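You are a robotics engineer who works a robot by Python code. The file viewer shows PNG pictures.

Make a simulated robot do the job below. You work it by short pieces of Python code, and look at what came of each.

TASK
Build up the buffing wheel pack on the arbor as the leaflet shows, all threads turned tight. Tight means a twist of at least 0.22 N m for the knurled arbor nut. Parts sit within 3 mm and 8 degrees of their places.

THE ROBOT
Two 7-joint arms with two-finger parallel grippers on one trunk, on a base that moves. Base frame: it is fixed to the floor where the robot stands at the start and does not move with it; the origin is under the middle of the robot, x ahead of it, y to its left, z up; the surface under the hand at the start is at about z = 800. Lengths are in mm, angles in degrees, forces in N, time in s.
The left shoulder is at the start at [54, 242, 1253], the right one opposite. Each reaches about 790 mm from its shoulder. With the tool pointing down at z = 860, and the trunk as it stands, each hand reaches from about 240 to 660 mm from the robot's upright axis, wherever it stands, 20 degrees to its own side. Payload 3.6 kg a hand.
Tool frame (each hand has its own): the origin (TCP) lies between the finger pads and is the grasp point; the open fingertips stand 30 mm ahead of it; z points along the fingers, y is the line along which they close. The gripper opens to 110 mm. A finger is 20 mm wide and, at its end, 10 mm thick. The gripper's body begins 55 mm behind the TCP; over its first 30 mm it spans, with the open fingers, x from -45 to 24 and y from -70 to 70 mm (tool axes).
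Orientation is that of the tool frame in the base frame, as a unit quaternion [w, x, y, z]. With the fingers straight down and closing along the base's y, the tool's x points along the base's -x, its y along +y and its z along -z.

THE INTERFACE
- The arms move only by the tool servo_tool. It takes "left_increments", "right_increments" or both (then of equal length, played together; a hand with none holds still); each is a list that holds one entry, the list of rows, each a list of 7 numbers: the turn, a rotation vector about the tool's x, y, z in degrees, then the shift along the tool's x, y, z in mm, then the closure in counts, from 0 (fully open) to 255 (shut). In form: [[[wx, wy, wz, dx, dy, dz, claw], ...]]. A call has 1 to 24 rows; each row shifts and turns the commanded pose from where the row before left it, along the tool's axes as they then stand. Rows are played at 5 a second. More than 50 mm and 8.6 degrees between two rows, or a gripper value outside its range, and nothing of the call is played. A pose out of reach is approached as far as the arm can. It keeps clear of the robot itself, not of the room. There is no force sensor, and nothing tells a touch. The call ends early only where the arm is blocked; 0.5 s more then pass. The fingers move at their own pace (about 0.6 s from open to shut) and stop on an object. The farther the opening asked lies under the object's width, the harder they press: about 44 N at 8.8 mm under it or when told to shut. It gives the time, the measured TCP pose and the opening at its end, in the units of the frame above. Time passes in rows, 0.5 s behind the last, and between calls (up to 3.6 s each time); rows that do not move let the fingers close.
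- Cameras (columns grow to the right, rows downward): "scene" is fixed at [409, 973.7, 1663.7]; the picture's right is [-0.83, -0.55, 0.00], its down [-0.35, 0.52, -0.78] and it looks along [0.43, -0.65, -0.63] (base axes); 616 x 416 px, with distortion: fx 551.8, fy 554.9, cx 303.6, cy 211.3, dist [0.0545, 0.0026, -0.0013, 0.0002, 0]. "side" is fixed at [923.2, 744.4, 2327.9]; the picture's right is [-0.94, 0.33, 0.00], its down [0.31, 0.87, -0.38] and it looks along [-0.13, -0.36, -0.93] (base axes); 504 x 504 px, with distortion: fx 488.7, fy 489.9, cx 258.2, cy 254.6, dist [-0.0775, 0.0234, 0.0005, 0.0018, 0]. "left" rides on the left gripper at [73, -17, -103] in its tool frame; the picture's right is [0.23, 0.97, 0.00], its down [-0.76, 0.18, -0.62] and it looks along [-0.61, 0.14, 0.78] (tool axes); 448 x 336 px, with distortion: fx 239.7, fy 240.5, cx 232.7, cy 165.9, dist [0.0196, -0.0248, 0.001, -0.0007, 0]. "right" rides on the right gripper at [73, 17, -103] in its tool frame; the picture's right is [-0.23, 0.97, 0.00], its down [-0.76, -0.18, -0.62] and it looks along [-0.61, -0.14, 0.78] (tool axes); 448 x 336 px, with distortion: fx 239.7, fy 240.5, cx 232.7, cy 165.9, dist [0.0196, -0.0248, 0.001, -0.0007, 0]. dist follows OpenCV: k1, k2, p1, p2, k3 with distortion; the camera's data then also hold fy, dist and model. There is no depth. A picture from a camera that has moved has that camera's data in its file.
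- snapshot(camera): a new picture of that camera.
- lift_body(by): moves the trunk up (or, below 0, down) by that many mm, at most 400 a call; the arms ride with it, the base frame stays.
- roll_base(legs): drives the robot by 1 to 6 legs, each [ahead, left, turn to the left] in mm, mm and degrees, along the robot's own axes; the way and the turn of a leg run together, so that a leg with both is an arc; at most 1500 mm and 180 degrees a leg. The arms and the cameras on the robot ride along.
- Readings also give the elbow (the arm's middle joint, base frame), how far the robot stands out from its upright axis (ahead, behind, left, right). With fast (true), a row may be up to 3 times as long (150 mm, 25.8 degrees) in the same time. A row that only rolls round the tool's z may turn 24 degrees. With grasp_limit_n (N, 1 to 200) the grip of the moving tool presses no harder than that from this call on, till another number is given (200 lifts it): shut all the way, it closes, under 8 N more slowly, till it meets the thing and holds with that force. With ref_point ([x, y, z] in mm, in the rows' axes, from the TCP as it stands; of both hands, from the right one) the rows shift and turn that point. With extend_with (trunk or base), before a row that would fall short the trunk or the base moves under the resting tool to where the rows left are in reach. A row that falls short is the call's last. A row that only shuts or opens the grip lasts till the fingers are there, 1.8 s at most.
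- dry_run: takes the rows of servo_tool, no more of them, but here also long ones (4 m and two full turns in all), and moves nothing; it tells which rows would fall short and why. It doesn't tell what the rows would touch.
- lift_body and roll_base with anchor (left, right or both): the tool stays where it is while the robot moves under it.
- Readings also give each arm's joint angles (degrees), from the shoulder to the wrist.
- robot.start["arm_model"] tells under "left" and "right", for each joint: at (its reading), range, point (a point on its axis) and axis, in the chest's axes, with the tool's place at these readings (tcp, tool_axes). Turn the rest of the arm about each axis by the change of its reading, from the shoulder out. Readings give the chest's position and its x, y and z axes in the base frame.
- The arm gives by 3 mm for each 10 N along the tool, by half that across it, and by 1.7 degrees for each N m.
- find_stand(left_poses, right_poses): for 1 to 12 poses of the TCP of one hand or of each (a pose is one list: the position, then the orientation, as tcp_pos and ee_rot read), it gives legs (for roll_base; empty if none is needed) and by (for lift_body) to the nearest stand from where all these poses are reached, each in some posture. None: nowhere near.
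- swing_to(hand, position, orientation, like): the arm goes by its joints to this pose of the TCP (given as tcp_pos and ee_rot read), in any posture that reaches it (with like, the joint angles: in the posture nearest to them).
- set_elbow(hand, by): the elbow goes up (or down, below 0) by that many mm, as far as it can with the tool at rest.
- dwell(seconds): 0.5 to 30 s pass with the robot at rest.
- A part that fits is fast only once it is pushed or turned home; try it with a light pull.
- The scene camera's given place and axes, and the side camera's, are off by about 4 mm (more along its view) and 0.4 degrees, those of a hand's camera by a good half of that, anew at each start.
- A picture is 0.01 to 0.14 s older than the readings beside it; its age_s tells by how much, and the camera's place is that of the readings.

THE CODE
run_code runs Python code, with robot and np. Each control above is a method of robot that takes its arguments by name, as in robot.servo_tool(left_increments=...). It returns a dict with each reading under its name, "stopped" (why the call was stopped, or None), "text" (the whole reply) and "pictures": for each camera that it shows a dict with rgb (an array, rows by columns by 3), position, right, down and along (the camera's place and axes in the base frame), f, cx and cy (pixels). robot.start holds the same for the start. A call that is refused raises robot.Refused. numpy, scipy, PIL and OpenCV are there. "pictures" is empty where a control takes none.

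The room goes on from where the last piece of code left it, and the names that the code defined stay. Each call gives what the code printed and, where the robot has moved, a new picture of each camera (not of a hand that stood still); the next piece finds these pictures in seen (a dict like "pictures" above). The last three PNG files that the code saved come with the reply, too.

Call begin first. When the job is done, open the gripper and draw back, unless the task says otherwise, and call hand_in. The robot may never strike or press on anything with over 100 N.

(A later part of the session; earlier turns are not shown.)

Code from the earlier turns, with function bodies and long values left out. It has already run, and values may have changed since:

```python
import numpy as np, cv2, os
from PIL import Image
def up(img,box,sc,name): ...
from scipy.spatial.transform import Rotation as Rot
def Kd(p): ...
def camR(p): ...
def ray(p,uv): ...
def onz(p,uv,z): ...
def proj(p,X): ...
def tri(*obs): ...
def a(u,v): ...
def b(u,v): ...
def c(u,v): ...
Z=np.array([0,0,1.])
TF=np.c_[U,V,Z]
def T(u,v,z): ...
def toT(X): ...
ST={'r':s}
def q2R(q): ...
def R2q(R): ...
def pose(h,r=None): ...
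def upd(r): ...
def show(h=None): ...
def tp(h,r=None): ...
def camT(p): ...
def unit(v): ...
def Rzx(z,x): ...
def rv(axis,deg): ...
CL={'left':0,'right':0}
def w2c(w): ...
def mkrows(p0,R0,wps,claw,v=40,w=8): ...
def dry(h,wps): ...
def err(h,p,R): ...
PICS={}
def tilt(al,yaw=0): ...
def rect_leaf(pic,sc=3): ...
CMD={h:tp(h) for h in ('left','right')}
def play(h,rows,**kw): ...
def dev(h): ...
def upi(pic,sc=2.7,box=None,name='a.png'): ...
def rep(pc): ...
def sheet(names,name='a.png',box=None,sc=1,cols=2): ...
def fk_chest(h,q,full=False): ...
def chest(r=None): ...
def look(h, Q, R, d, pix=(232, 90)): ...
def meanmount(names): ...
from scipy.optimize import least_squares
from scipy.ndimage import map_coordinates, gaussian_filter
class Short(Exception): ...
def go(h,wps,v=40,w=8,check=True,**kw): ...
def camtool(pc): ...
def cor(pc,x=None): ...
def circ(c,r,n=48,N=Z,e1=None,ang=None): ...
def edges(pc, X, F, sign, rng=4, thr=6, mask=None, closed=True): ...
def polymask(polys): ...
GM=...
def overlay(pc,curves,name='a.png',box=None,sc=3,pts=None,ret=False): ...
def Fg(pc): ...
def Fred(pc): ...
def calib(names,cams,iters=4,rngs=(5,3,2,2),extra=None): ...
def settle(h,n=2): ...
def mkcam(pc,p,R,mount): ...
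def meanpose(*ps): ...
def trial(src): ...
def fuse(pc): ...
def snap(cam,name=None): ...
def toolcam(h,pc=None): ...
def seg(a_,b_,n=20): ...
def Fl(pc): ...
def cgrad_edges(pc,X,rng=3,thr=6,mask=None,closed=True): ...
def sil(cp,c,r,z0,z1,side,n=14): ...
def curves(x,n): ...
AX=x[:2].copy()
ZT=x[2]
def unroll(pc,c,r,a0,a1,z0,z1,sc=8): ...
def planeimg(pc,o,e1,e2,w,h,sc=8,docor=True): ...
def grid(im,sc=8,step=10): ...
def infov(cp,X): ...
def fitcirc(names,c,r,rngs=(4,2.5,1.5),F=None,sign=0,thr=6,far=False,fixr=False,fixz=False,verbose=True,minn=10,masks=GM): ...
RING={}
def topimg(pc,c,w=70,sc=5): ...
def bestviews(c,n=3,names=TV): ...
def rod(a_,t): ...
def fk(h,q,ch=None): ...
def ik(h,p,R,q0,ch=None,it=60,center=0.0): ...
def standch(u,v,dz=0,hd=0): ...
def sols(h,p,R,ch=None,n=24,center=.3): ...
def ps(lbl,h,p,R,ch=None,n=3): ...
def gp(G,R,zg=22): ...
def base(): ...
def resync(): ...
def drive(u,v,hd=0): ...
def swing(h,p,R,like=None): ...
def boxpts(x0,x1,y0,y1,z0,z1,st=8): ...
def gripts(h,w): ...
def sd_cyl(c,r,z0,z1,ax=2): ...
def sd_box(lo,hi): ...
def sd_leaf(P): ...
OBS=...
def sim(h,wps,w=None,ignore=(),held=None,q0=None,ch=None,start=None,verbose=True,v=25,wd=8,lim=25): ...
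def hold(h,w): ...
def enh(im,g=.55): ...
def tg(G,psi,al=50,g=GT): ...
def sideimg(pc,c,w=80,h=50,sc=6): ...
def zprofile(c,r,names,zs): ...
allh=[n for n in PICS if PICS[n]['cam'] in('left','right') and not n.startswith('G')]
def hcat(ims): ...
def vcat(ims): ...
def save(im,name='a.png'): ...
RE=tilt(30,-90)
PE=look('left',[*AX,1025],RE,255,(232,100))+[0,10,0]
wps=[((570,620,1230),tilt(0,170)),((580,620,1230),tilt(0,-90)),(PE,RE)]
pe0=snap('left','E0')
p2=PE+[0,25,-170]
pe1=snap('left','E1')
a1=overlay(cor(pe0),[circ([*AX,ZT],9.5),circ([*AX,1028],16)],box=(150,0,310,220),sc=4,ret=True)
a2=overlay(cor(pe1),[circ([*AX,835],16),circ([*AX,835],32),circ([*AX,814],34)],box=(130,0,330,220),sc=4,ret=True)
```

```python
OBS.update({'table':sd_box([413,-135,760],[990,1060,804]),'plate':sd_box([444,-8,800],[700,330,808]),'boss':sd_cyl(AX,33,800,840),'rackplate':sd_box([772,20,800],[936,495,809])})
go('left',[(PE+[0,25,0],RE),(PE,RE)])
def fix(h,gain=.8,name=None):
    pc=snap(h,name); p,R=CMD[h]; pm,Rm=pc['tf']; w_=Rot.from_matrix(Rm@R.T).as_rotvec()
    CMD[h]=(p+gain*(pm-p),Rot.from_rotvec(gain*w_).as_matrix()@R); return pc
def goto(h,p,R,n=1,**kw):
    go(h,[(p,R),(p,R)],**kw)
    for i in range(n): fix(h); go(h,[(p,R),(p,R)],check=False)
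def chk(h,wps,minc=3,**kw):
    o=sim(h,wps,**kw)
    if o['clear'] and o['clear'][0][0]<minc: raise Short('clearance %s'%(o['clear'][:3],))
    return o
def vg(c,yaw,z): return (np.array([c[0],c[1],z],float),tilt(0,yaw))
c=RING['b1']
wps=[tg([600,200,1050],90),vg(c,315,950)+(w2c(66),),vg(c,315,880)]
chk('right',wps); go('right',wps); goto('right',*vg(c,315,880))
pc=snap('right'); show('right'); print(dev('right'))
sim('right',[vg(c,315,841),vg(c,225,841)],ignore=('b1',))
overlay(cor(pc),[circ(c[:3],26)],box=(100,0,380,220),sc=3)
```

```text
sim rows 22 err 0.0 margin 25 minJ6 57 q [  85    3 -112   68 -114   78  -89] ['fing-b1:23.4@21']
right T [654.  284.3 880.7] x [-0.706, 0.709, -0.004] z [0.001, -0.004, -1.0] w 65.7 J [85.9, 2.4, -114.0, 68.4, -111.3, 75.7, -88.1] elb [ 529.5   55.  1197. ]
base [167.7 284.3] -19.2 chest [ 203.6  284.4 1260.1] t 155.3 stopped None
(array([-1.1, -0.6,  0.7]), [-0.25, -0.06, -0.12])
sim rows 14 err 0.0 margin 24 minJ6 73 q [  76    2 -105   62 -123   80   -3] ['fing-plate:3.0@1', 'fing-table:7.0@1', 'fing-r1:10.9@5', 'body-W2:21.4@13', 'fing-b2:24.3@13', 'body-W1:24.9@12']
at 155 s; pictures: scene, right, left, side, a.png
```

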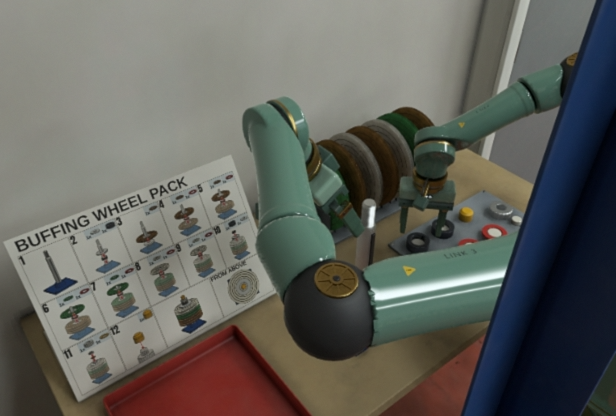

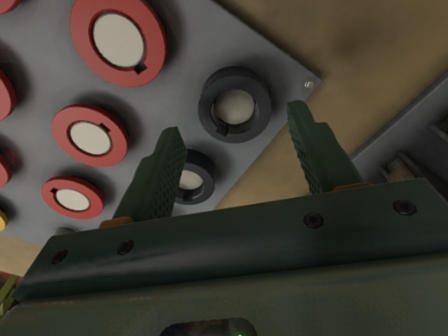

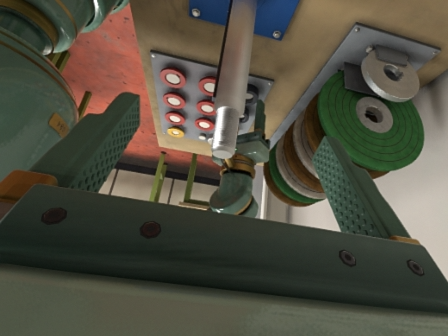

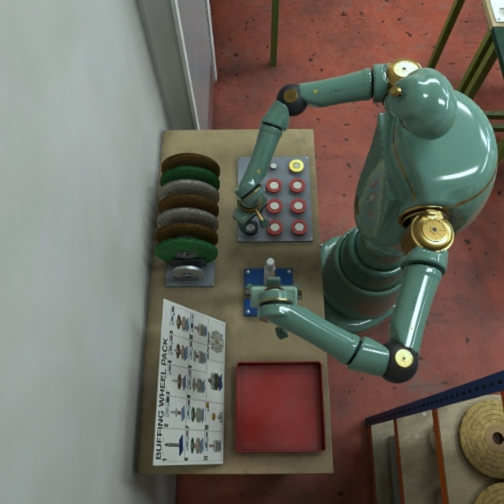

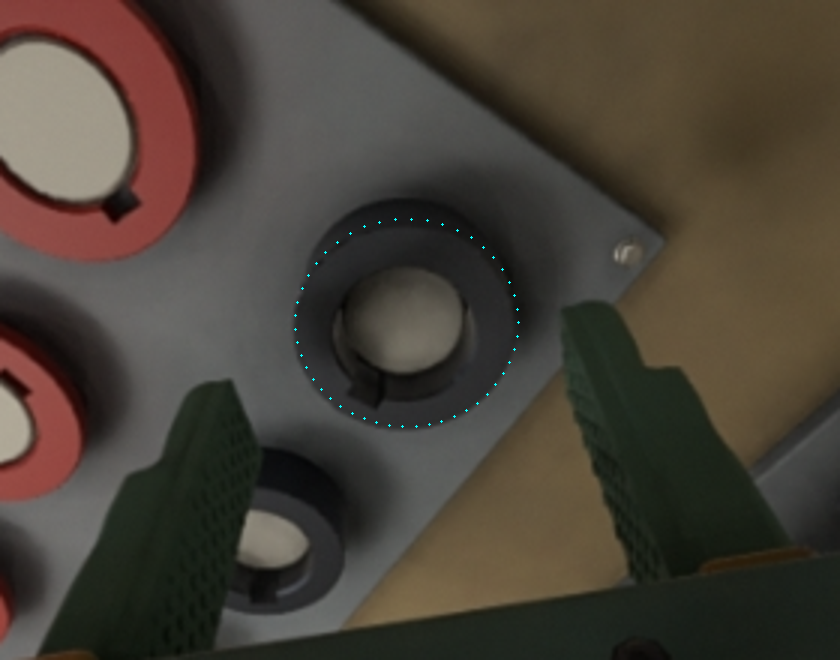

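```python
def grip(h,n=20,rows=3):
    play(h,[[0,0,0,0,0,0,255]],grasp_limit_n=n); play(h,[[0,0,0,0,0,0,255]]*rows); w=ST['r'][h+'_width']; print('grip width',w,'dev',dev(h)); return w
def release(h,w):
    play(h,[[0,0,0,0,0,0,w2c(w)]]*2); print('open',ST['r'][h+'_width'])
for k_ in('b1','b2'): RING[k_][2]=828.3; 
go('right',[vg(c,315,843),vg(c,315,843)],v=12)
grip('right',15); pa=snap('right')
go('right',[vg(c,315,844),vg(c,225.3,844),vg(c,225.3,843.3)],w=8); print(dev('right')); pb=snap('right')
release('right',66)
go('right',[vg(c,225.3,890)],v=15)
wps=[tg(c[:3]+[0,0,60],90),tg(c[:3]+[0,0,35],90)]
chk('right',wps); go('right',wps); goto('right',*wps[-1]); pc=snap('right'); show('right')
save(hcat([grid(enh(topimg(p_,c,70,8)),8) for p_ in (pa,pb,pc)]))
```

```text
grip width 51.6 dev (array([-0.7,  0.7,  0.7]), [0.22, -0.05, -0.12])
(array([0.4, 2. , 0.1]), [0.13, 0.22, 0.24])
open 65.9
sim rows 10 err 0.0 margin 32 minJ6 47 q [ 60  27 -83  76 -84  48 -78] []
right T [655.2 268.8 880. ] x [-0.0, 0.643, 0.766] z [-0.002, 0.766, -0.643] w 65.9 J [59.5, 26.9, -81.6, 76.0, -85.6, 49.0, -78.4] elb [ 463.5  -71.5 1092.2]
base [167.7 284.3] -19.2 chest [ 203.7  284.2 1259.6] t 167.9 stopped None
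at 168 s; pictures: scene, right, side, a.png
```

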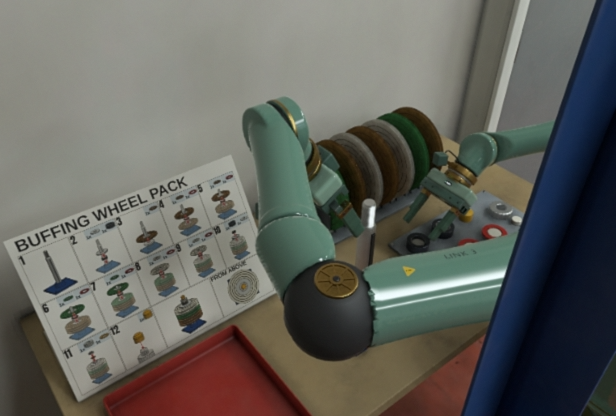

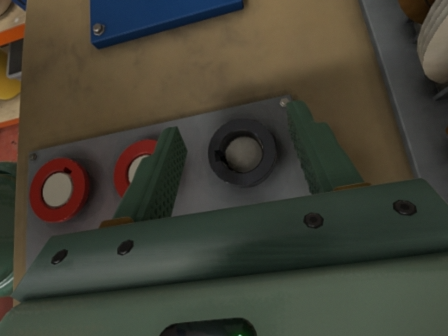

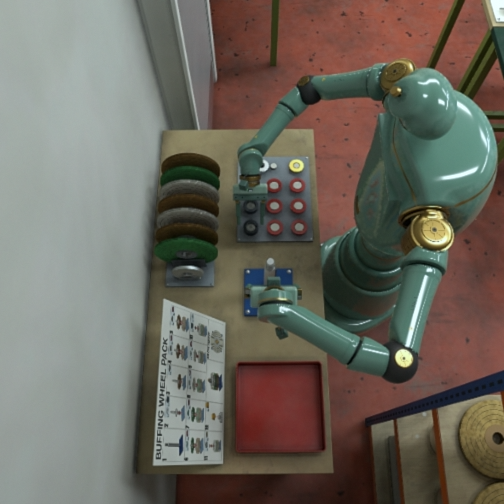

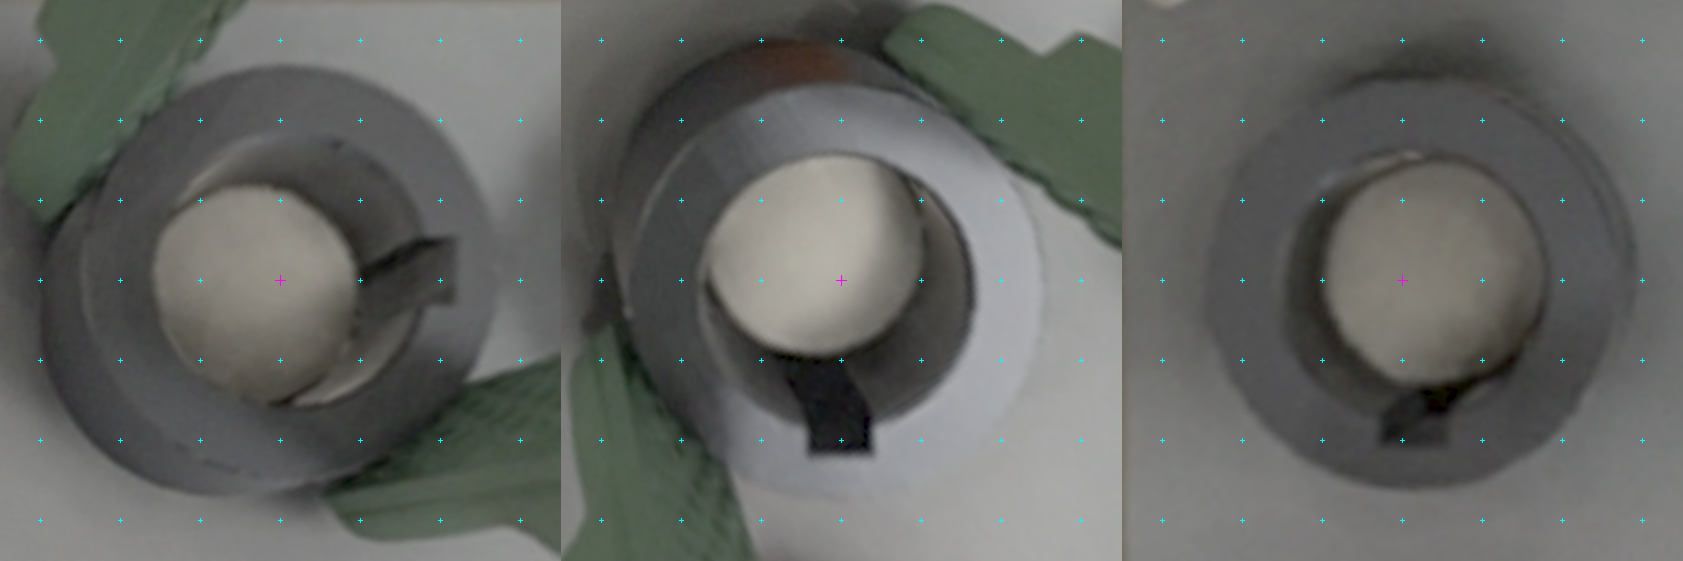

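```python
def samp(cp,X):
    uv=proj(cp,X.reshape(-1,3)); return np.stack([map_coordinates(cp['rgb'][...,ch].astype(float),[uv[:,1],uv[:,0]],order=3,mode='nearest') for ch in range(3)],-1).reshape(*X.shape[:-1],3)
def keyang(pc,c,a0=None,span=15,hw=4.15,rend=20.7,N=None,E1=None,d=.55):
    cp=cor(pc); N=Z if N is None else N; E1=np.array([1.,0,0]) if E1 is None else E1; E1=unit(E1-N*(E1@N)); E2=np.cross(N,E1)
    A=np.arange(-180,180,1.) if a0 is None else a0+np.arange(-span,span,.2); t=np.radians(A)[:,None,None]
    er=np.cos(t)*E1+np.sin(t)*E2; et=-np.sin(t)*E1+np.cos(t)*E2
    rr=np.linspace(17.6,rend-.6,5)[None,:,None]; tt=np.linspace(-3,3,5)[None,:,None]; c=np.array(c[:3]); S=[]
    for sg in(-1,1): S.append(np.linalg.norm((samp(cp,c+er*rr+et*sg*(hw+d))-samp(cp,c+er*rr+et*sg*(hw-d))).mean(1),axis=-1))
    S.append(np.linalg.norm((samp(cp,c+er*(rend+d)+et*tt)-samp(cp,c+er*(rend-d)+et*tt)).mean(1),axis=-1))
    sc_=np.sqrt(S[0]*S[1]+1)+.3*S[2] if a0 is None else np.sqrt(S[0]*S[1]+1)
    return float(A[sc_.argmax()]),float(sc_.max()),(float(A[S[0].argmax()]),float(A[S[1].argmax()]))
def keycurve(c,a_,hw=4.15,rend=20.7,N=None,E1=None):
    N=Z if N is None else N; E1=np.array([1.,0,0]) if E1 is None else E1; E1=unit(E1-N*(E1@N)); E2=np.cross(N,E1); t=np.radians(a_)
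    er=np.cos(t)*E1+np.sin(t)*E2; et=np.cross(N,er); c=np.array(c[:3])
    return np.vstack([seg(c+er*16+et*hw,c+er*rend+et*hw,5),seg(c+er*rend+et*hw,c+er*rend-et*hw,7),seg(c+er*16-et*hw,c+er*rend-et*hw,5)])
def crop_at(pc,c,rad):
    uv=proj(cor(pc),circ(c[:3],rad,16)); m=uv.mean(0); r_=int(np.abs(uv-m).max())+2; return (int(m[0])-r_,int(m[1])-r_,int(m[0])+r_,int(m[1])+r_)
def view(pc,c,rad,curves,size=700,g=.65):
    box=crop_at(pc,c,rad); q=dict(cor(pc)); q['rgb']=enh(pc['rgb'],g); return overlay(q,curves,box=box,sc=size/(box[2]-box[0]),ret=True)
def fitheld(pc,c0,r,F=None,thr=4,bore=None,fixz=False,rngs=(4,2.5,1.5)):
    # top rim of a ring held between the pads: skip the arcs at the pads and the near side's wall
    cp=cor(pc); x=np.array(c0[:3],float); yax=pc['tf'][1][:,1]
    for rg in rngs:
        X=circ(x,r,96); e,nr,ok=edges(cp,X,F(pc),-1,rg,thr) if F else cgrad_edges(cp,X,rg,thr)
        o=(X-x)/r; ok&=np.abs(o@yax)<.9; vd=(X-cp['position']); vd/=np.linalg.norm(vd,axis=1)[:,None]; ok&=(o*vd).sum(1)>-.03
        O=[(r,e,nr,ok)]
        if bore:
            X=circ(x,bore,96); e,nr,ok=edges(cp,X,F(pc),1,rg,thr) if F else cgrad_edges(cp,X,rg,thr)
            o=(X-x)/bore; vd=(X-cp['position']); vd/=np.linalg.norm(vd,axis=1)[:,None]; ok&=(o*vd).sum(1)<0; O.append((bore,e,nr,ok))
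        so=least_squares(lambda y:np.concatenate([((proj(cp,circ(y,r_,96))-e)*nr).sum(1)[ok] for r_,e,nr,ok in O]+[[(y[2]-c0[2])*(20 if fixz else .5)]]),x,loss='cauchy',f_scale=.4); x=so.x
    return x,len(so.fun),float(np.median(np.abs(so.fun)))
G=np.r_[c[:2]+[-.1,-.4],822.5]; g=np.array([-2,0,21.])
wps=[tg(G+[0,0,12],90,g=g),tg(G,90,g=g)]; chk('right',wps,ignore=('b1',),minc=2); go('right',wps+[wps[-1]],v=12)
grip('right',25); pa=snap('right')
go('right',[tg(G+[0,0,30],90,g=g)],v=8); go('right',[tg(G+[0,0,120],90,g=g)]*2,v=30); del OBS['b1']
pc=snap('right'); pt,Rt=pc['tf']; c0=pt+Rt@g+[0,0,828.3-822.5]
x,n_,m_=fitheld(pc,c0,26,bore=16.6); print(x-c0,n_,m_); ka=keyang(pc,x,180); print(ka, ST['r']['right_width'])
save(view(pc,x,36,[circ(x,26),circ(x,16.6),keycurve(x,ka[0])],900))
```

```text
sim rows 3 err 0.0 margin 46 minJ6 49 q [ 55  23 -81  68 -83  49 -87] ['fing-plate:2.6@2', 'fing-table:6.6@2', 'body-b2:11.1@2', 'fing-r1:11.9@2']
grip width 51.1 dev (array([-1.2,  0.6,  0.2]), [-0.21, -0.02, -0.18])
[-0.2 -0.  -1.6] 82 0.08071469036215989
(180.19999999999993, 28.88173395048243, (179.59999999999994, 180.79999999999995)) 51.1
at 174 s; pictures: scene, right, side, a.png
```

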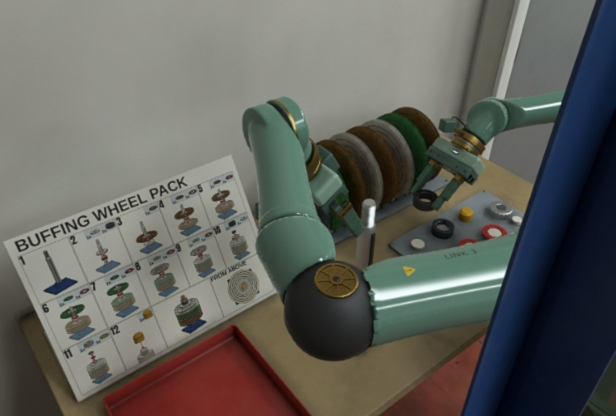

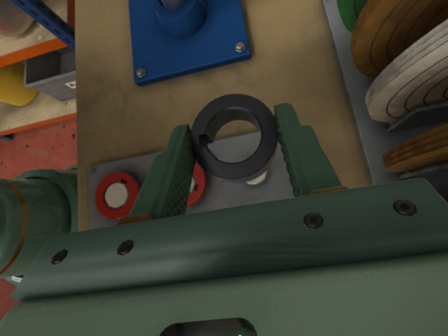

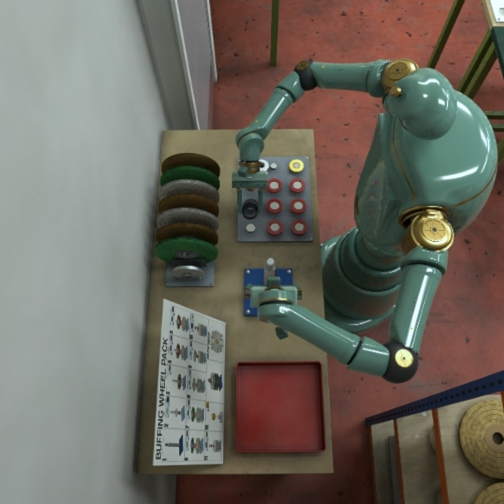

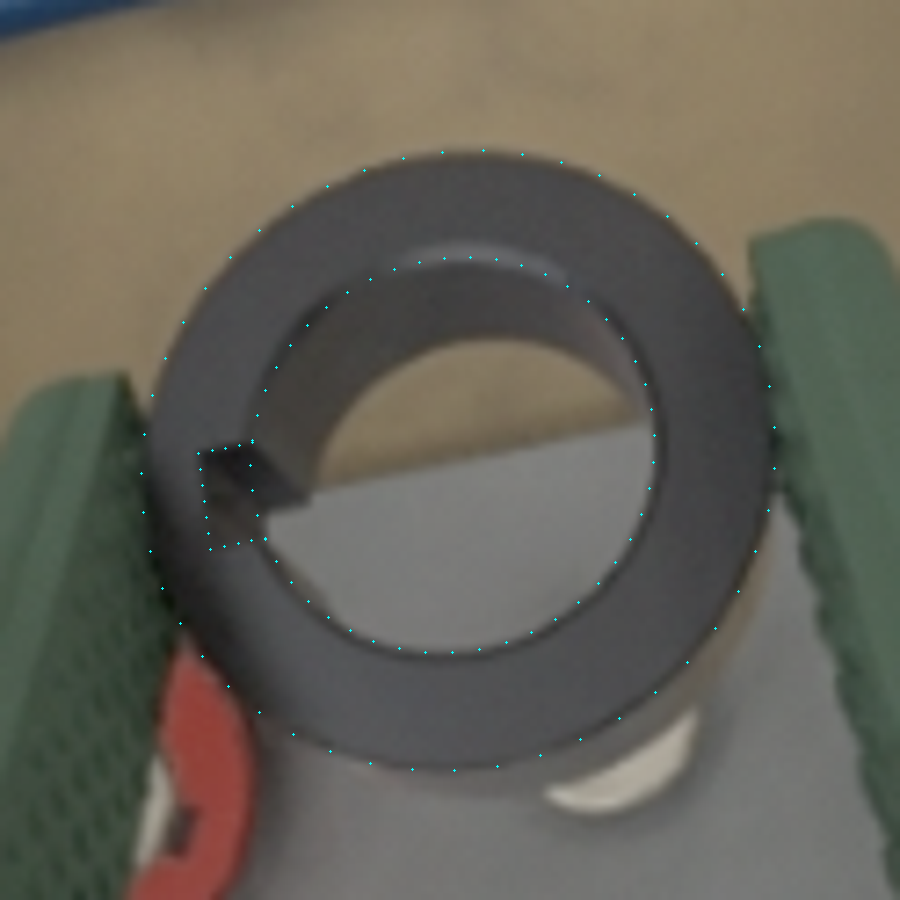

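```python
HP={}
def sethp(h,pc,top,ka,th_,N=Z):
    pt,Rt=pc['tf']; N=unit(N); k_=unit(np.array([np.cos(np.radians(ka)),np.sin(np.radians(ka)),0])); k_=unit(k_-N*(k_@N))
    HP.update(h=h,c=Rt.T@(np.array(top[:3])-N*th_-pt),F=Rt.T@np.c_[k_,np.cross(N,k_),N],th=th_)   # c: centre of the underside
def hp(z,ka=180,xy=None):
    xy=AXo if xy is None else xy
    R=rv(Z,ka)@HP['F'].T; return (np.array([xy[0],xy[1],z],float)-R@HP['c'],R)
def hz(pc=None):
    pt,Rt=pc['tf'] if pc else tp(HP['h']); return pt+Rt@HP['c']
def fittip(pc,c0=None,rngs=(4,2.5,1.5),vis=None):
    cp=cor(pc); x=np.array([*AX,ZT]) if c0 is None else np.array(c0,float)
    for rg in rngs:
        X=circ(x,9.45,48); e,nr,ok=cgrad_edges(cp,X,rg,3)
        if vis is not None: ok&=vis(X)
        so=least_squares(lambda y:((proj(cp,circ([*y,ZT],9.45,48))-e)*nr).sum(1)[ok],x[:2],loss='cauchy',f_scale=.4); x[:2]=so.x
    return x,int(ok.sum()),float(np.median(np.abs(so.fun)))
AXo=AX.copy()
sethp('right',pc,x+[0,0,1.2],180.4,20)
wps=[hp(1105,xy=[640,330]),hp(1105),hp(1088)]
chk('right',wps); go('right',wps); goto('right',*hp(1086))
pc=snap('right'); xt=fittip(pc,rngs=(2.5,1.5,1.2)); print(xt,np.round(xt[0][:2]-AX,2),hz(pc)); pe_=snap('left')
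cb=hz(pc)
save(hcat([view(pc,cb+[0,0,10],36,[circ(xt[0],9.45),circ(cb+[0,0,19],26)],800),view(pe_,[*AX,1075],55,[circ([*AX,ZT],9.45),circ(cb,26),circ(cb+[0,0,20],26)],800)]))
```

```text
sim rows 17 err 0.0 margin 23 minJ6 52 q [  89    0  -86   84 -104   52  -22] ['fing-thread:10.7@16']
(array([ 596.7,  511.7, 1079.7]), 44, 0.26593527575620546) [ 0.4 -0.2] [ 594.7  511.9 1086.3]
at 177 s; pictures: scene, right, side, a.png
```

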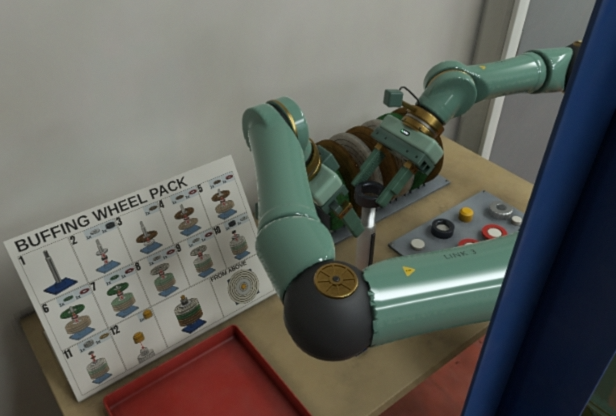

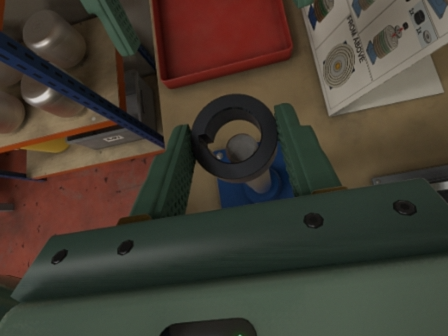

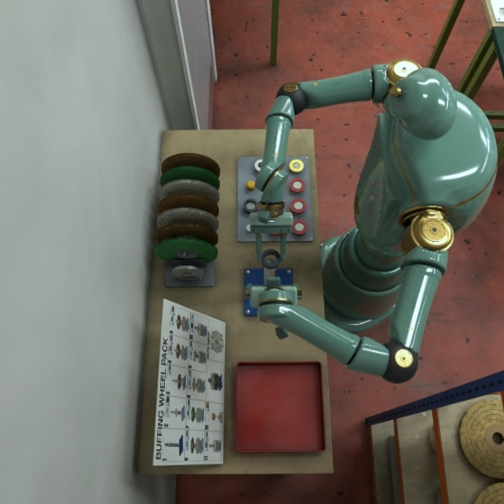

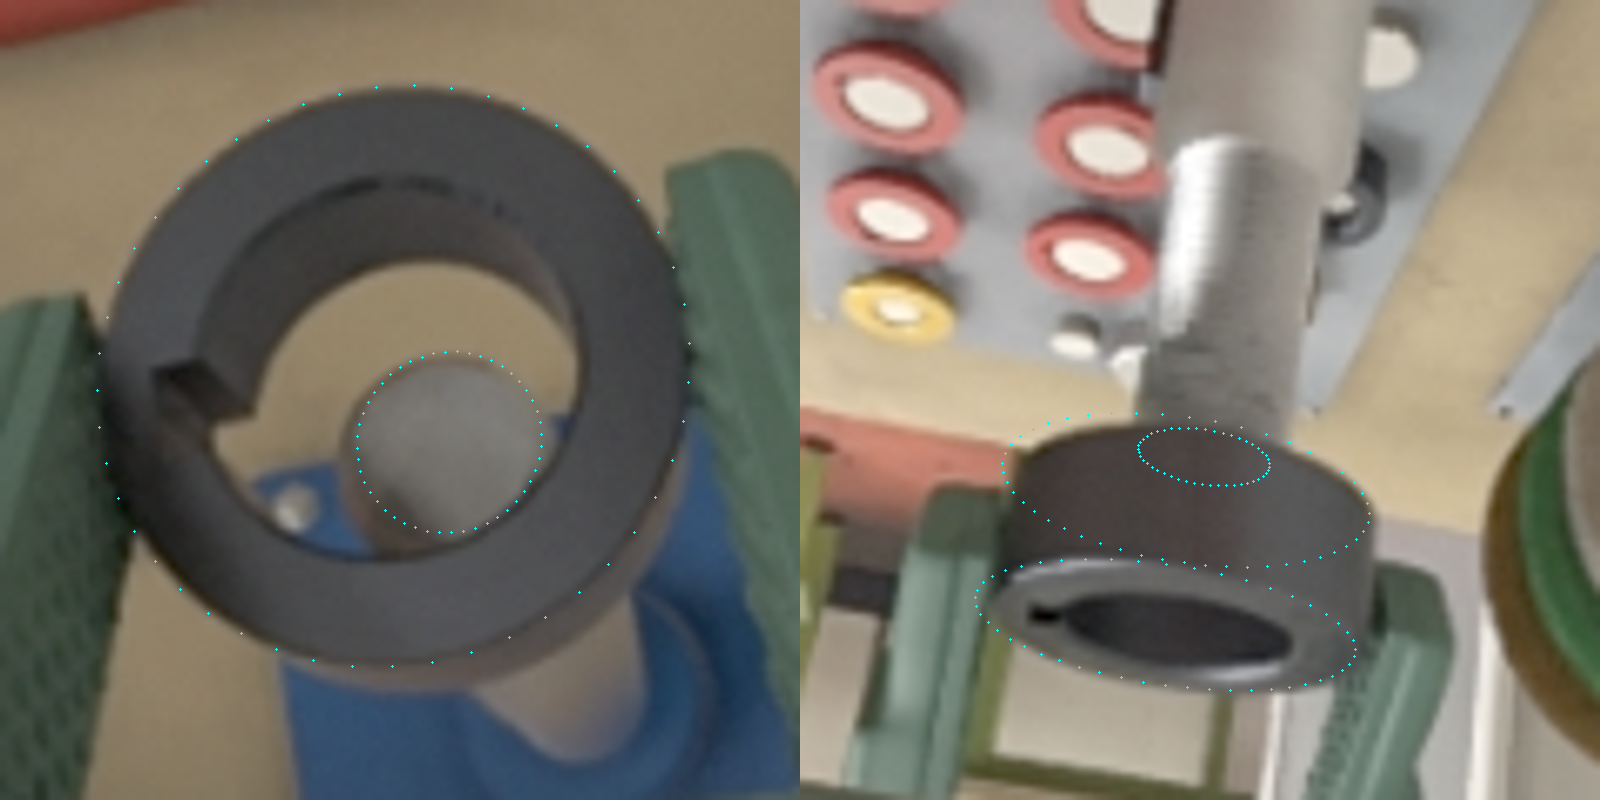

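```python
def stat(lbl=''):
    h=HP['h']; pc=snap(h); pcm,Rc=CMD[h]; cm=pcm+Rc@HP['c']; d=hz(pc)-cm
    print(lbl,'cmd',np.round(cm,1),'meas-cmd',np.round(d,1),'rot',np.round(np.degrees(Rot.from_matrix(pc['tf'][1]@Rc.T).as_rotvec()),2).tolist(),'w',ST['r'][h+'_width']); return pc,d
fix('right',.5)
go('right',[hp(1040)]*2,v=12); stat('1040'); fix('right',.6); go('right',[hp(1040)]*2); stat('1040')
go('right',[hp(1023)]*2,v=4); pc,d=stat('1023'); pe1=snap('left')
go('right',[hp(1016)]*2,v=2); pc2,d=stat('1016'); pe2=snap('left')
save(hcat([view(p_,[*AX,1030],45,[circ(hz(q_),26),circ(hz(q_)+[0,0,20],26)],800) for p_,q_ in((pe1,pc),(pe2,pc2))]))
```

```text
1040 cmd [ 596.4  511.9 1040. ] meas-cmd [-0.6 -0.7  0.2] rot [0.02, -0.07, -0.0] w 51.1
1040 cmd [ 596.4  511.9 1040. ] meas-cmd [ 0.2  0.8 -0.6] rot [0.05, -0.09, -0.05] w 51.1
1023 cmd [ 596.4  511.9 1023. ] meas-cmd [-0.3 -0.2 -0.9] rot [0.04, -0.05, 0.0] w 51.1
1016 cmd [ 596.4  511.9 1016. ] meas-cmd [-0.3 -0.9 -0.5] rot [0.01, -0.09, -0.06] w 51.1
at 182 s; pictures: scene, right, side, a.png
```

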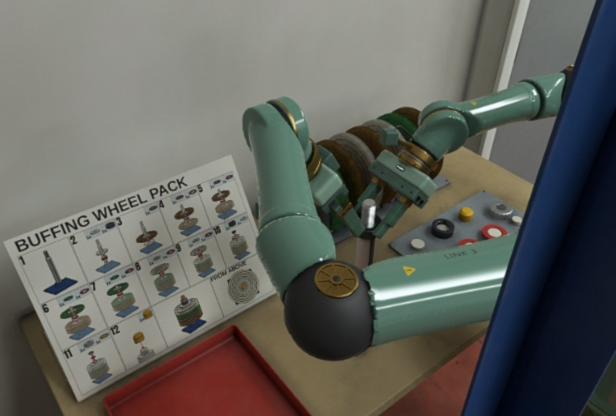

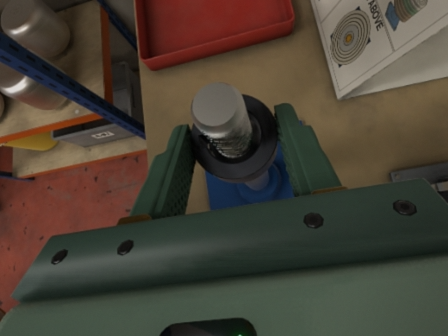

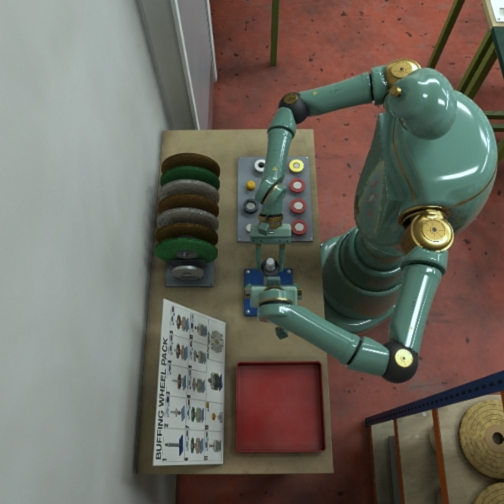

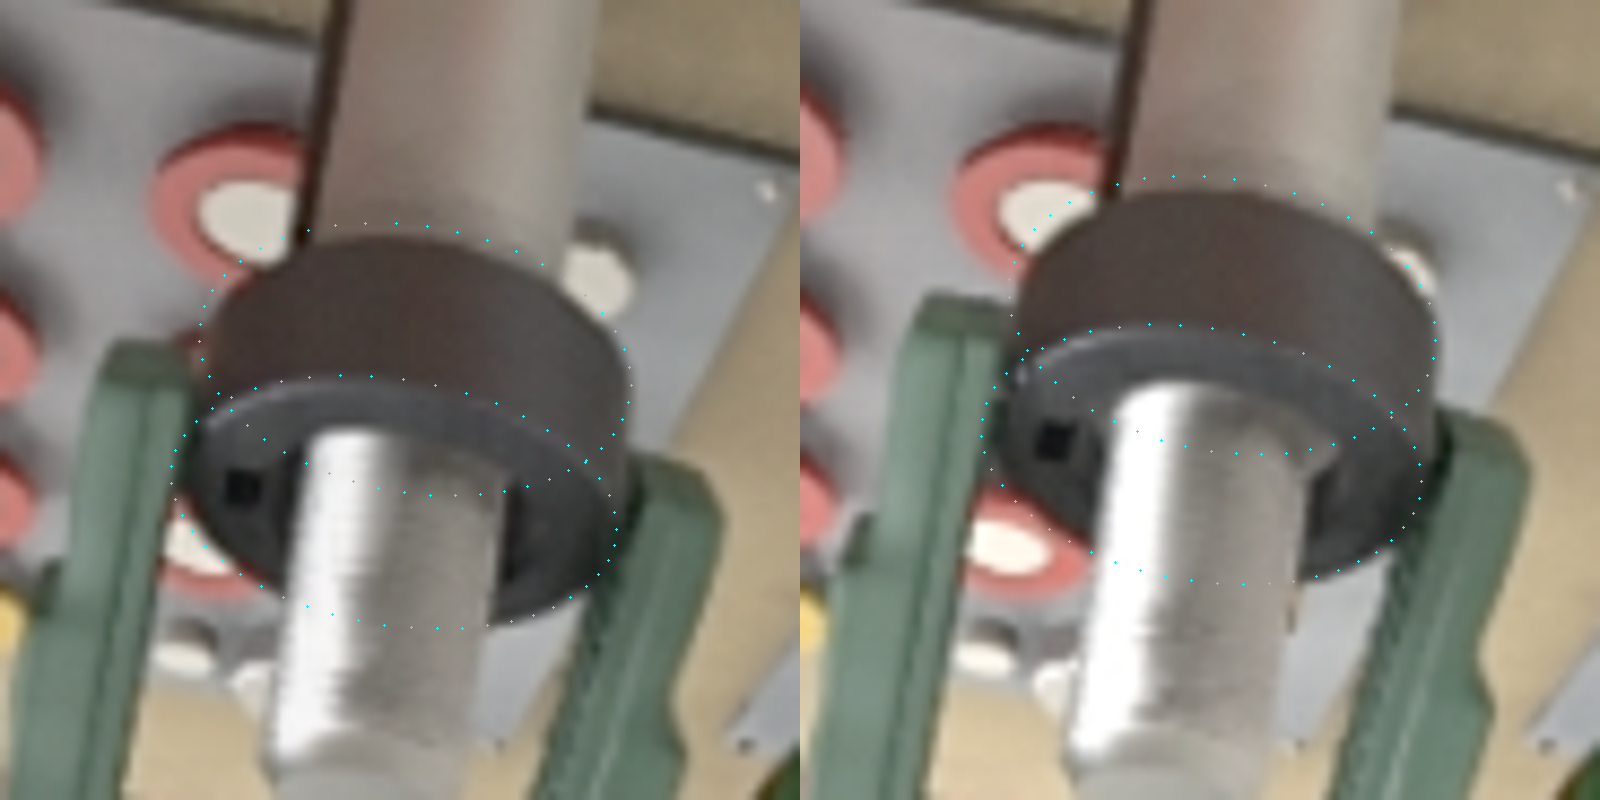

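```python
def slide(z0,z1,step=35,v=8,tol=2.5):
    z=z0
    while z>z1+1e-6:
        z=max(z1,z-step); go(HP['h'],[hp(z,HP.get('ka',180))]*2,v=v); pc,d=stat('%.0f'%z)
        if d[2]>tol: raise Short('lagging %s'%d)
        p_,R_=CMD[HP['h']]; CMD[HP['h']]=(p_+.4*np.r_[d[:2],0]*0,R_)
chk('right',[hp(842)],ignore=(('fing','boss'),))
slide(1016,1008,v=3); slide(1008,846)
go('right',[hp(841.5)]*2,v=2); stat('841.5'); go('right',[hp(839.5)]*2,v=2); stat('839.5')
```

```text
sim rows 7 err 0.0 margin 17 minJ6 36 q [ 61  -6 -91  59 -99  36 -50] ['fing-shaft:-15.8@0', 'fing-thread:-11.3@0', 'fing-key:-3.9@0', 'body-shaft:14.4@5', 'body-thread:18.9@4']
Traceback (most recent call last):
  File "code42", line 8, in <module>
    chk('right',[hp(842)],ignore=(('fing','boss'),))
    ~~~^^^^^^^^^^^^^^^^^^^^^^^^^^^^^^^^^^^^^^^^^^^^^
  File "code37", line 12, in chk
    if o['clear'] and o['clear'][0][0]<minc: raise Short('clearance %s'%(o['clear'][:3],))
                                             ^^^^^^^^^^^^^^^^^^^^^^^^^^^^^^^^^^^^^^^^^^^^^
Short: clearance [(-15.8, ('fing', 'shaft'), 0), (-11.3, ('fing', 'thread'), 0), (-3.9, ('fing', 'key'), 0)]
at 182 s; pictures: none, as the robot has not moved
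```

```python
_sim0=sim
def sim(h,wps,w=None,**kw):
    if w is None and CL[h]>=254 and not any(len(a_)>2 and a_[2] is not None for a_ in wps): w=ST['r'][h+'_width']
    return _sim0(h,wps,w=w,**kw)
chk('right',[hp(842)],ignore=(('fing','boss'),))
slide(1016,1008,v=3); slide(1008,846)
go('right',[hp(841.5)]*2,v=2); stat('841.5'); go('right',[hp(839.5)]*2,v=2); stat('839.5')
```

```text
sim rows 7 err 0.0 margin 17 minJ6 36 q [ 61  -6 -91  59 -99  36 -50] ['fing-key:5.8@0', 'fing-shaft:9.4@0', 'fing-thread:13.9@0', 'body-shaft:14.4@5', 'body-thread:18.9@4']
1008 cmd [ 596.4  511.9 1008. ] meas-cmd [ 0.6 -1.1  0.7] rot [0.06, -0.1, 0.01] w 51.1
973 cmd [596.4 511.9 973. ] meas-cmd [-0.3 -0.4 -0.5] rot [0.04, -0.09, 0.05] w 51.1
938 cmd [596.4 511.9 938. ] meas-cmd [ 0.7 -0.4  1.3] rot [0.04, -0.04, 0.06] w 51.1
903 cmd [596.4 511.9 903. ] meas-cmd [-0.4 -0.5  1.1] rot [-0.0, -0.1, 0.03] w 51.1
868 cmd [596.4 511.9 868. ] meas-cmd [0.  0.2 0.7] rot [-0.02, -0.08, 0.01] w 51.1
846 cmd [596.4 511.9 846. ] meas-cmd [-0.2 -0.6  1.2] rot [0.1, -0.11, -0.05] w 51.1
841.5 cmd [596.4 511.9 841.5] meas-cmd [-0.2 -0.7  1.4] rot [0.0, -0.03, -0.07] w 51.1
839.5 cmd [596.4 511.9 839.5] meas-cmd [-1.  -0.4  2. ] rot [0.03, -0.15, -0.07] w 51.1
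at 190 s; pictures: scene, right, side
```

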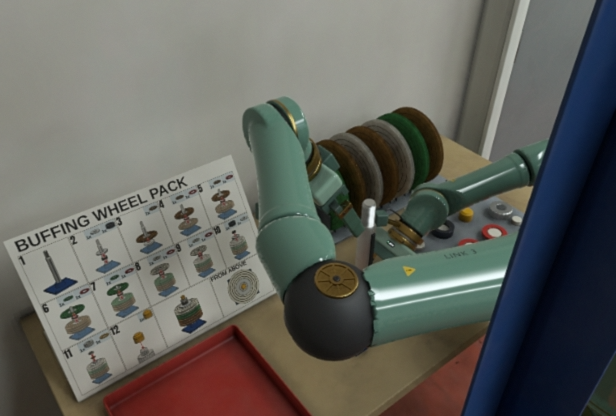

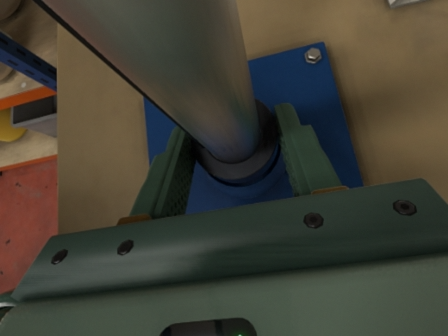

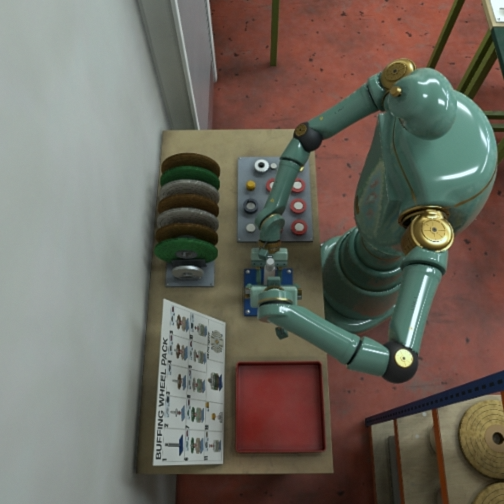

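```python
release('right',70)
p,R=CMD['right']; wps=[(p-R[:,2]*70,R),(p-R[:,2]*70+[0,-100,120],R)]; chk('right',wps,ignore=(('fing','boss'),)); go('right',wps,v=20)
PL=PE+[0,25,-170]
go('left',[(PE+[0,25,0],RE),(PL,RE),(PL,RE)]); pe1=snap('left','E2')
x=fitcirc([pe1],[*AX,859],26,fixr=True,far=1,masks=None,thr=3)
OBS['stack']=sd_cyl(AX,26,800,861)
save(hcat([view(pe1,[*AX,850],50,[circ([*AX,840],26),circ([*AX,860],26)],800),grid(planeimg(pe1,[856,470,858],[-1,0,0],[0,0,1],130,130,6),6)]))
```

```text
open 70.2
sim rows 10 err 0.0 margin 22 minJ6 36 q [  78   27  -88  104 -102   47  -33] ['fing-key:15.3@0', 'fing-shaft:19.0@0', 'fing-thread:23.5@0']
[596.55, 508.38, 857.89, 26.0] 1 20 0.33
at 196 s; pictures: scene, right, left, side, a.png
```

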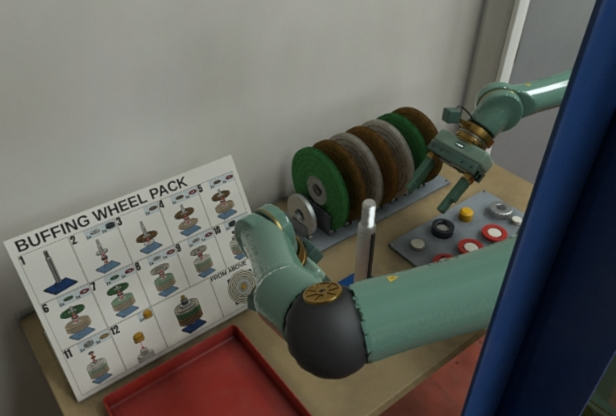

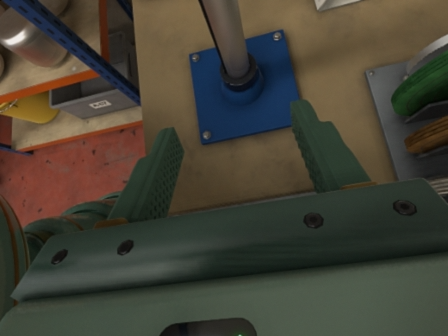

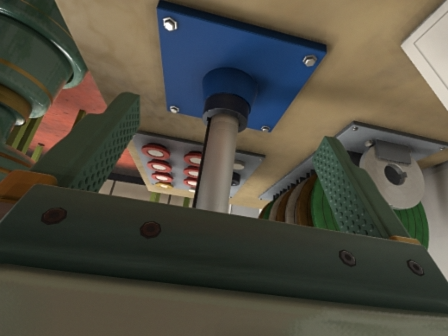

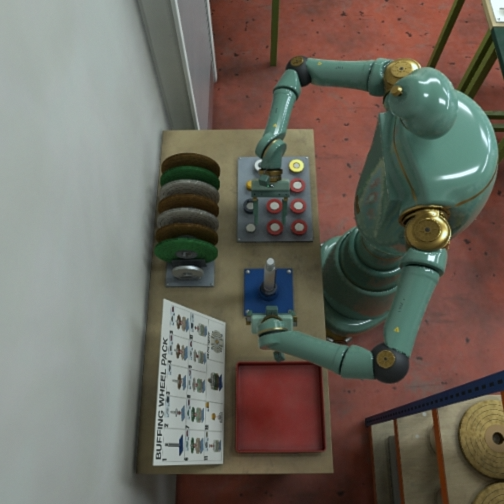

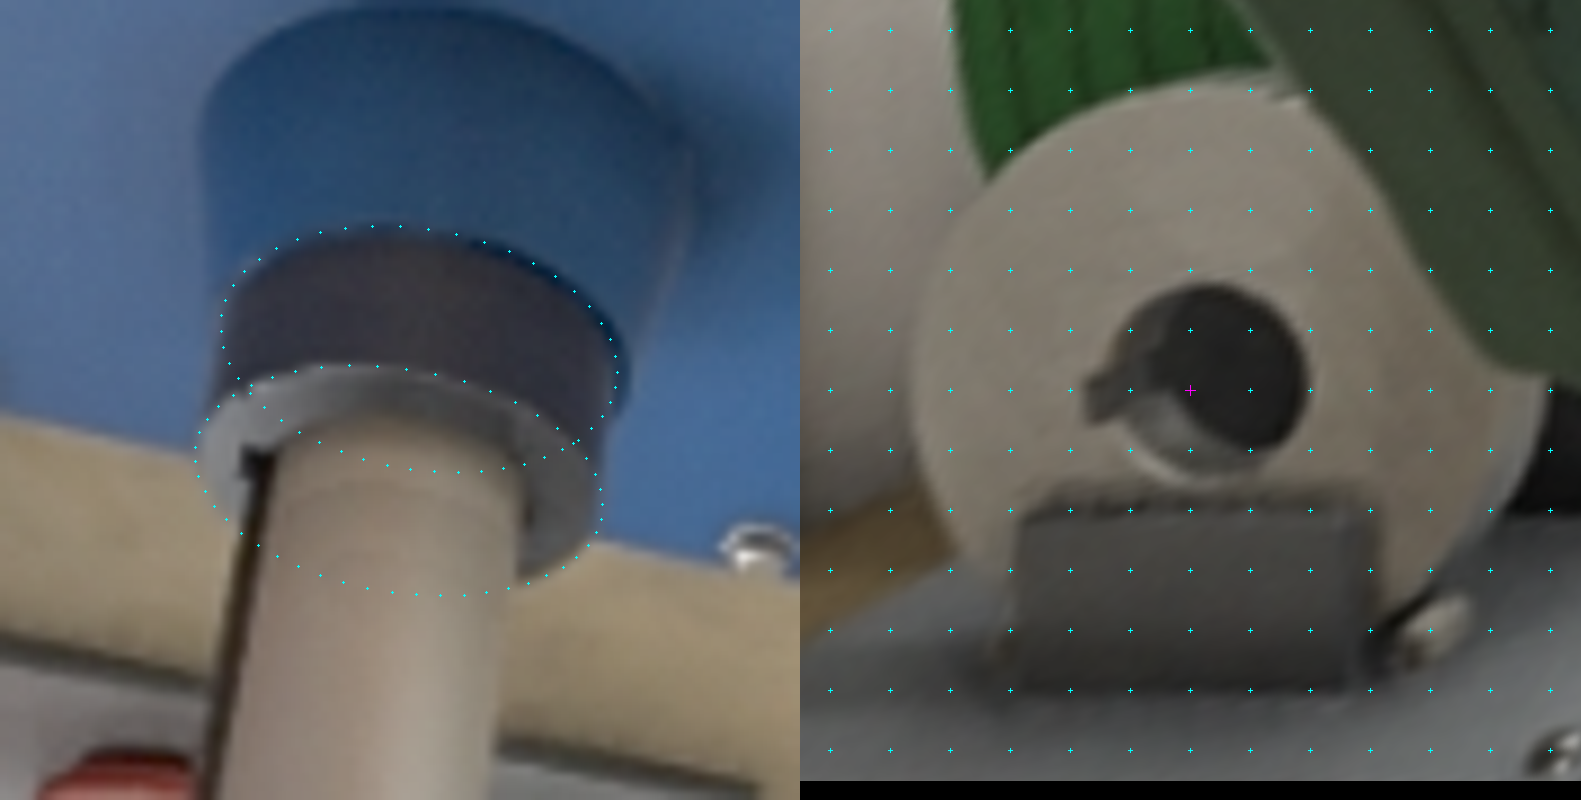

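```python
go('left',[(PE+[0,25,0],RE),(PE+[0,30,40],RE)])
FC=np.array([856,42,858.])
def flg(c,n,rho,al=55,g=np.array([0,0,20.]),back=0):
    # rim grasp of an upright disc, outer normal n, approach turned by rho towards the robot
    r_=np.array([np.sin(np.radians(rho)),0,-np.cos(np.radians(rho))]); a_=np.radians(al); n=np.array(n,float)
    R=Rzx(-n*np.cos(a_)+r_*np.sin(a_),n*np.sin(a_)+r_*np.cos(a_)); return (np.array(c,float)-R@g-R[:,2]*back,R)
for rho in (0,20):
    for ch,l in ((None,'here'),(standch(200,150),'200,150'),(standch(200,150,-100),'200,150,-100')):
        ps(f'rho {rho} {l}','right',*flg(FC,[0,-1,0],rho),ch)
print(robot.find_stand(right_poses=[[*map(float,TF@flg(FC,[0,-1,0],10)[0]),*R2q(TF@flg(FC,[0,-1,0],10)[1])]]))
```

```text
rho 0 here
rho 0 200,150
rho 0 200,150,-100
rho 20 here
rho 20 200,150
     [ 60   6 -31  30  85 -71 -80] m 28 elb [ 519 -111 1091]
     [ 73  13 -94  30 -67  52  65] m 28 elb [ 537 -135 1134]
     [ 73 -16  92  30 115  78  28] m 7 elb [ 535  -36 1133]
rho 20 200,150,-100
     [ 80  24 -85  53 -88  58  85] m 47 elb [ 537 -193 1074]
     [ 62  15 -38  53  92 -83 -57] m 38 elb [ 519 -155 1003]
{'stopped': None, 'text': 'legs: [[150.0, 0.0, 0.0]]\nby: -100.0', 'legs': [[150.0, 0.0, 0.0]], 'by': -100.0, 'pictures': {}}
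at 198 s; pictures: scene, left, side
```

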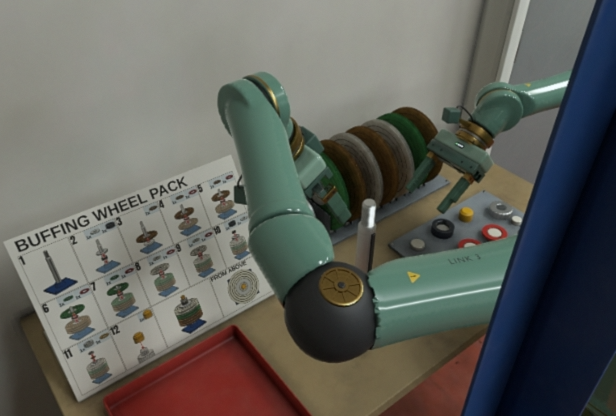

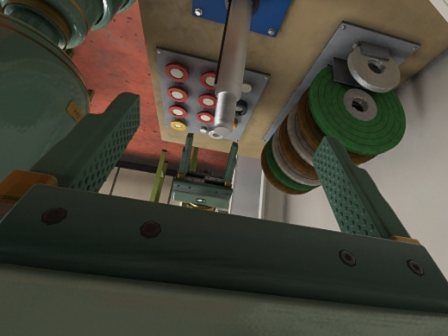

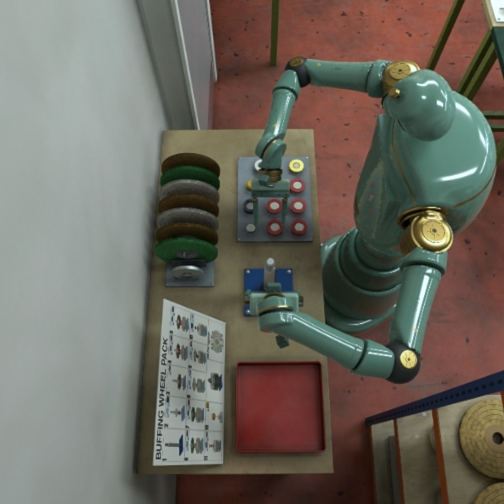

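```python
go('right',[((560,60,1080),tilt(-50,270))]); 
R=tilt(25,100); sim('right',[((480,20,1050),tilt(0,200)),((450,20,1030),R)])
pc=snap('left'); 
im=planeimg(pc,[330,285,950],[1,0,0],[0,0,1],500,700,1.5); save(grid(im,1.5,50))
pc2=PICS['E2']; im2=planeimg(pc2,[330,285,950],[1,0,0],[0,0,1],500,700,1.5); save(hcat([grid(im,1.5,50),grid(im2,1.5,50)]))
```

```text
sim rows 24 err 0.0 margin 3 minJ6 66 q [  69   87  -76  139 -103   79  105] []
at 200 s; pictures: scene, right, side, a.png
```

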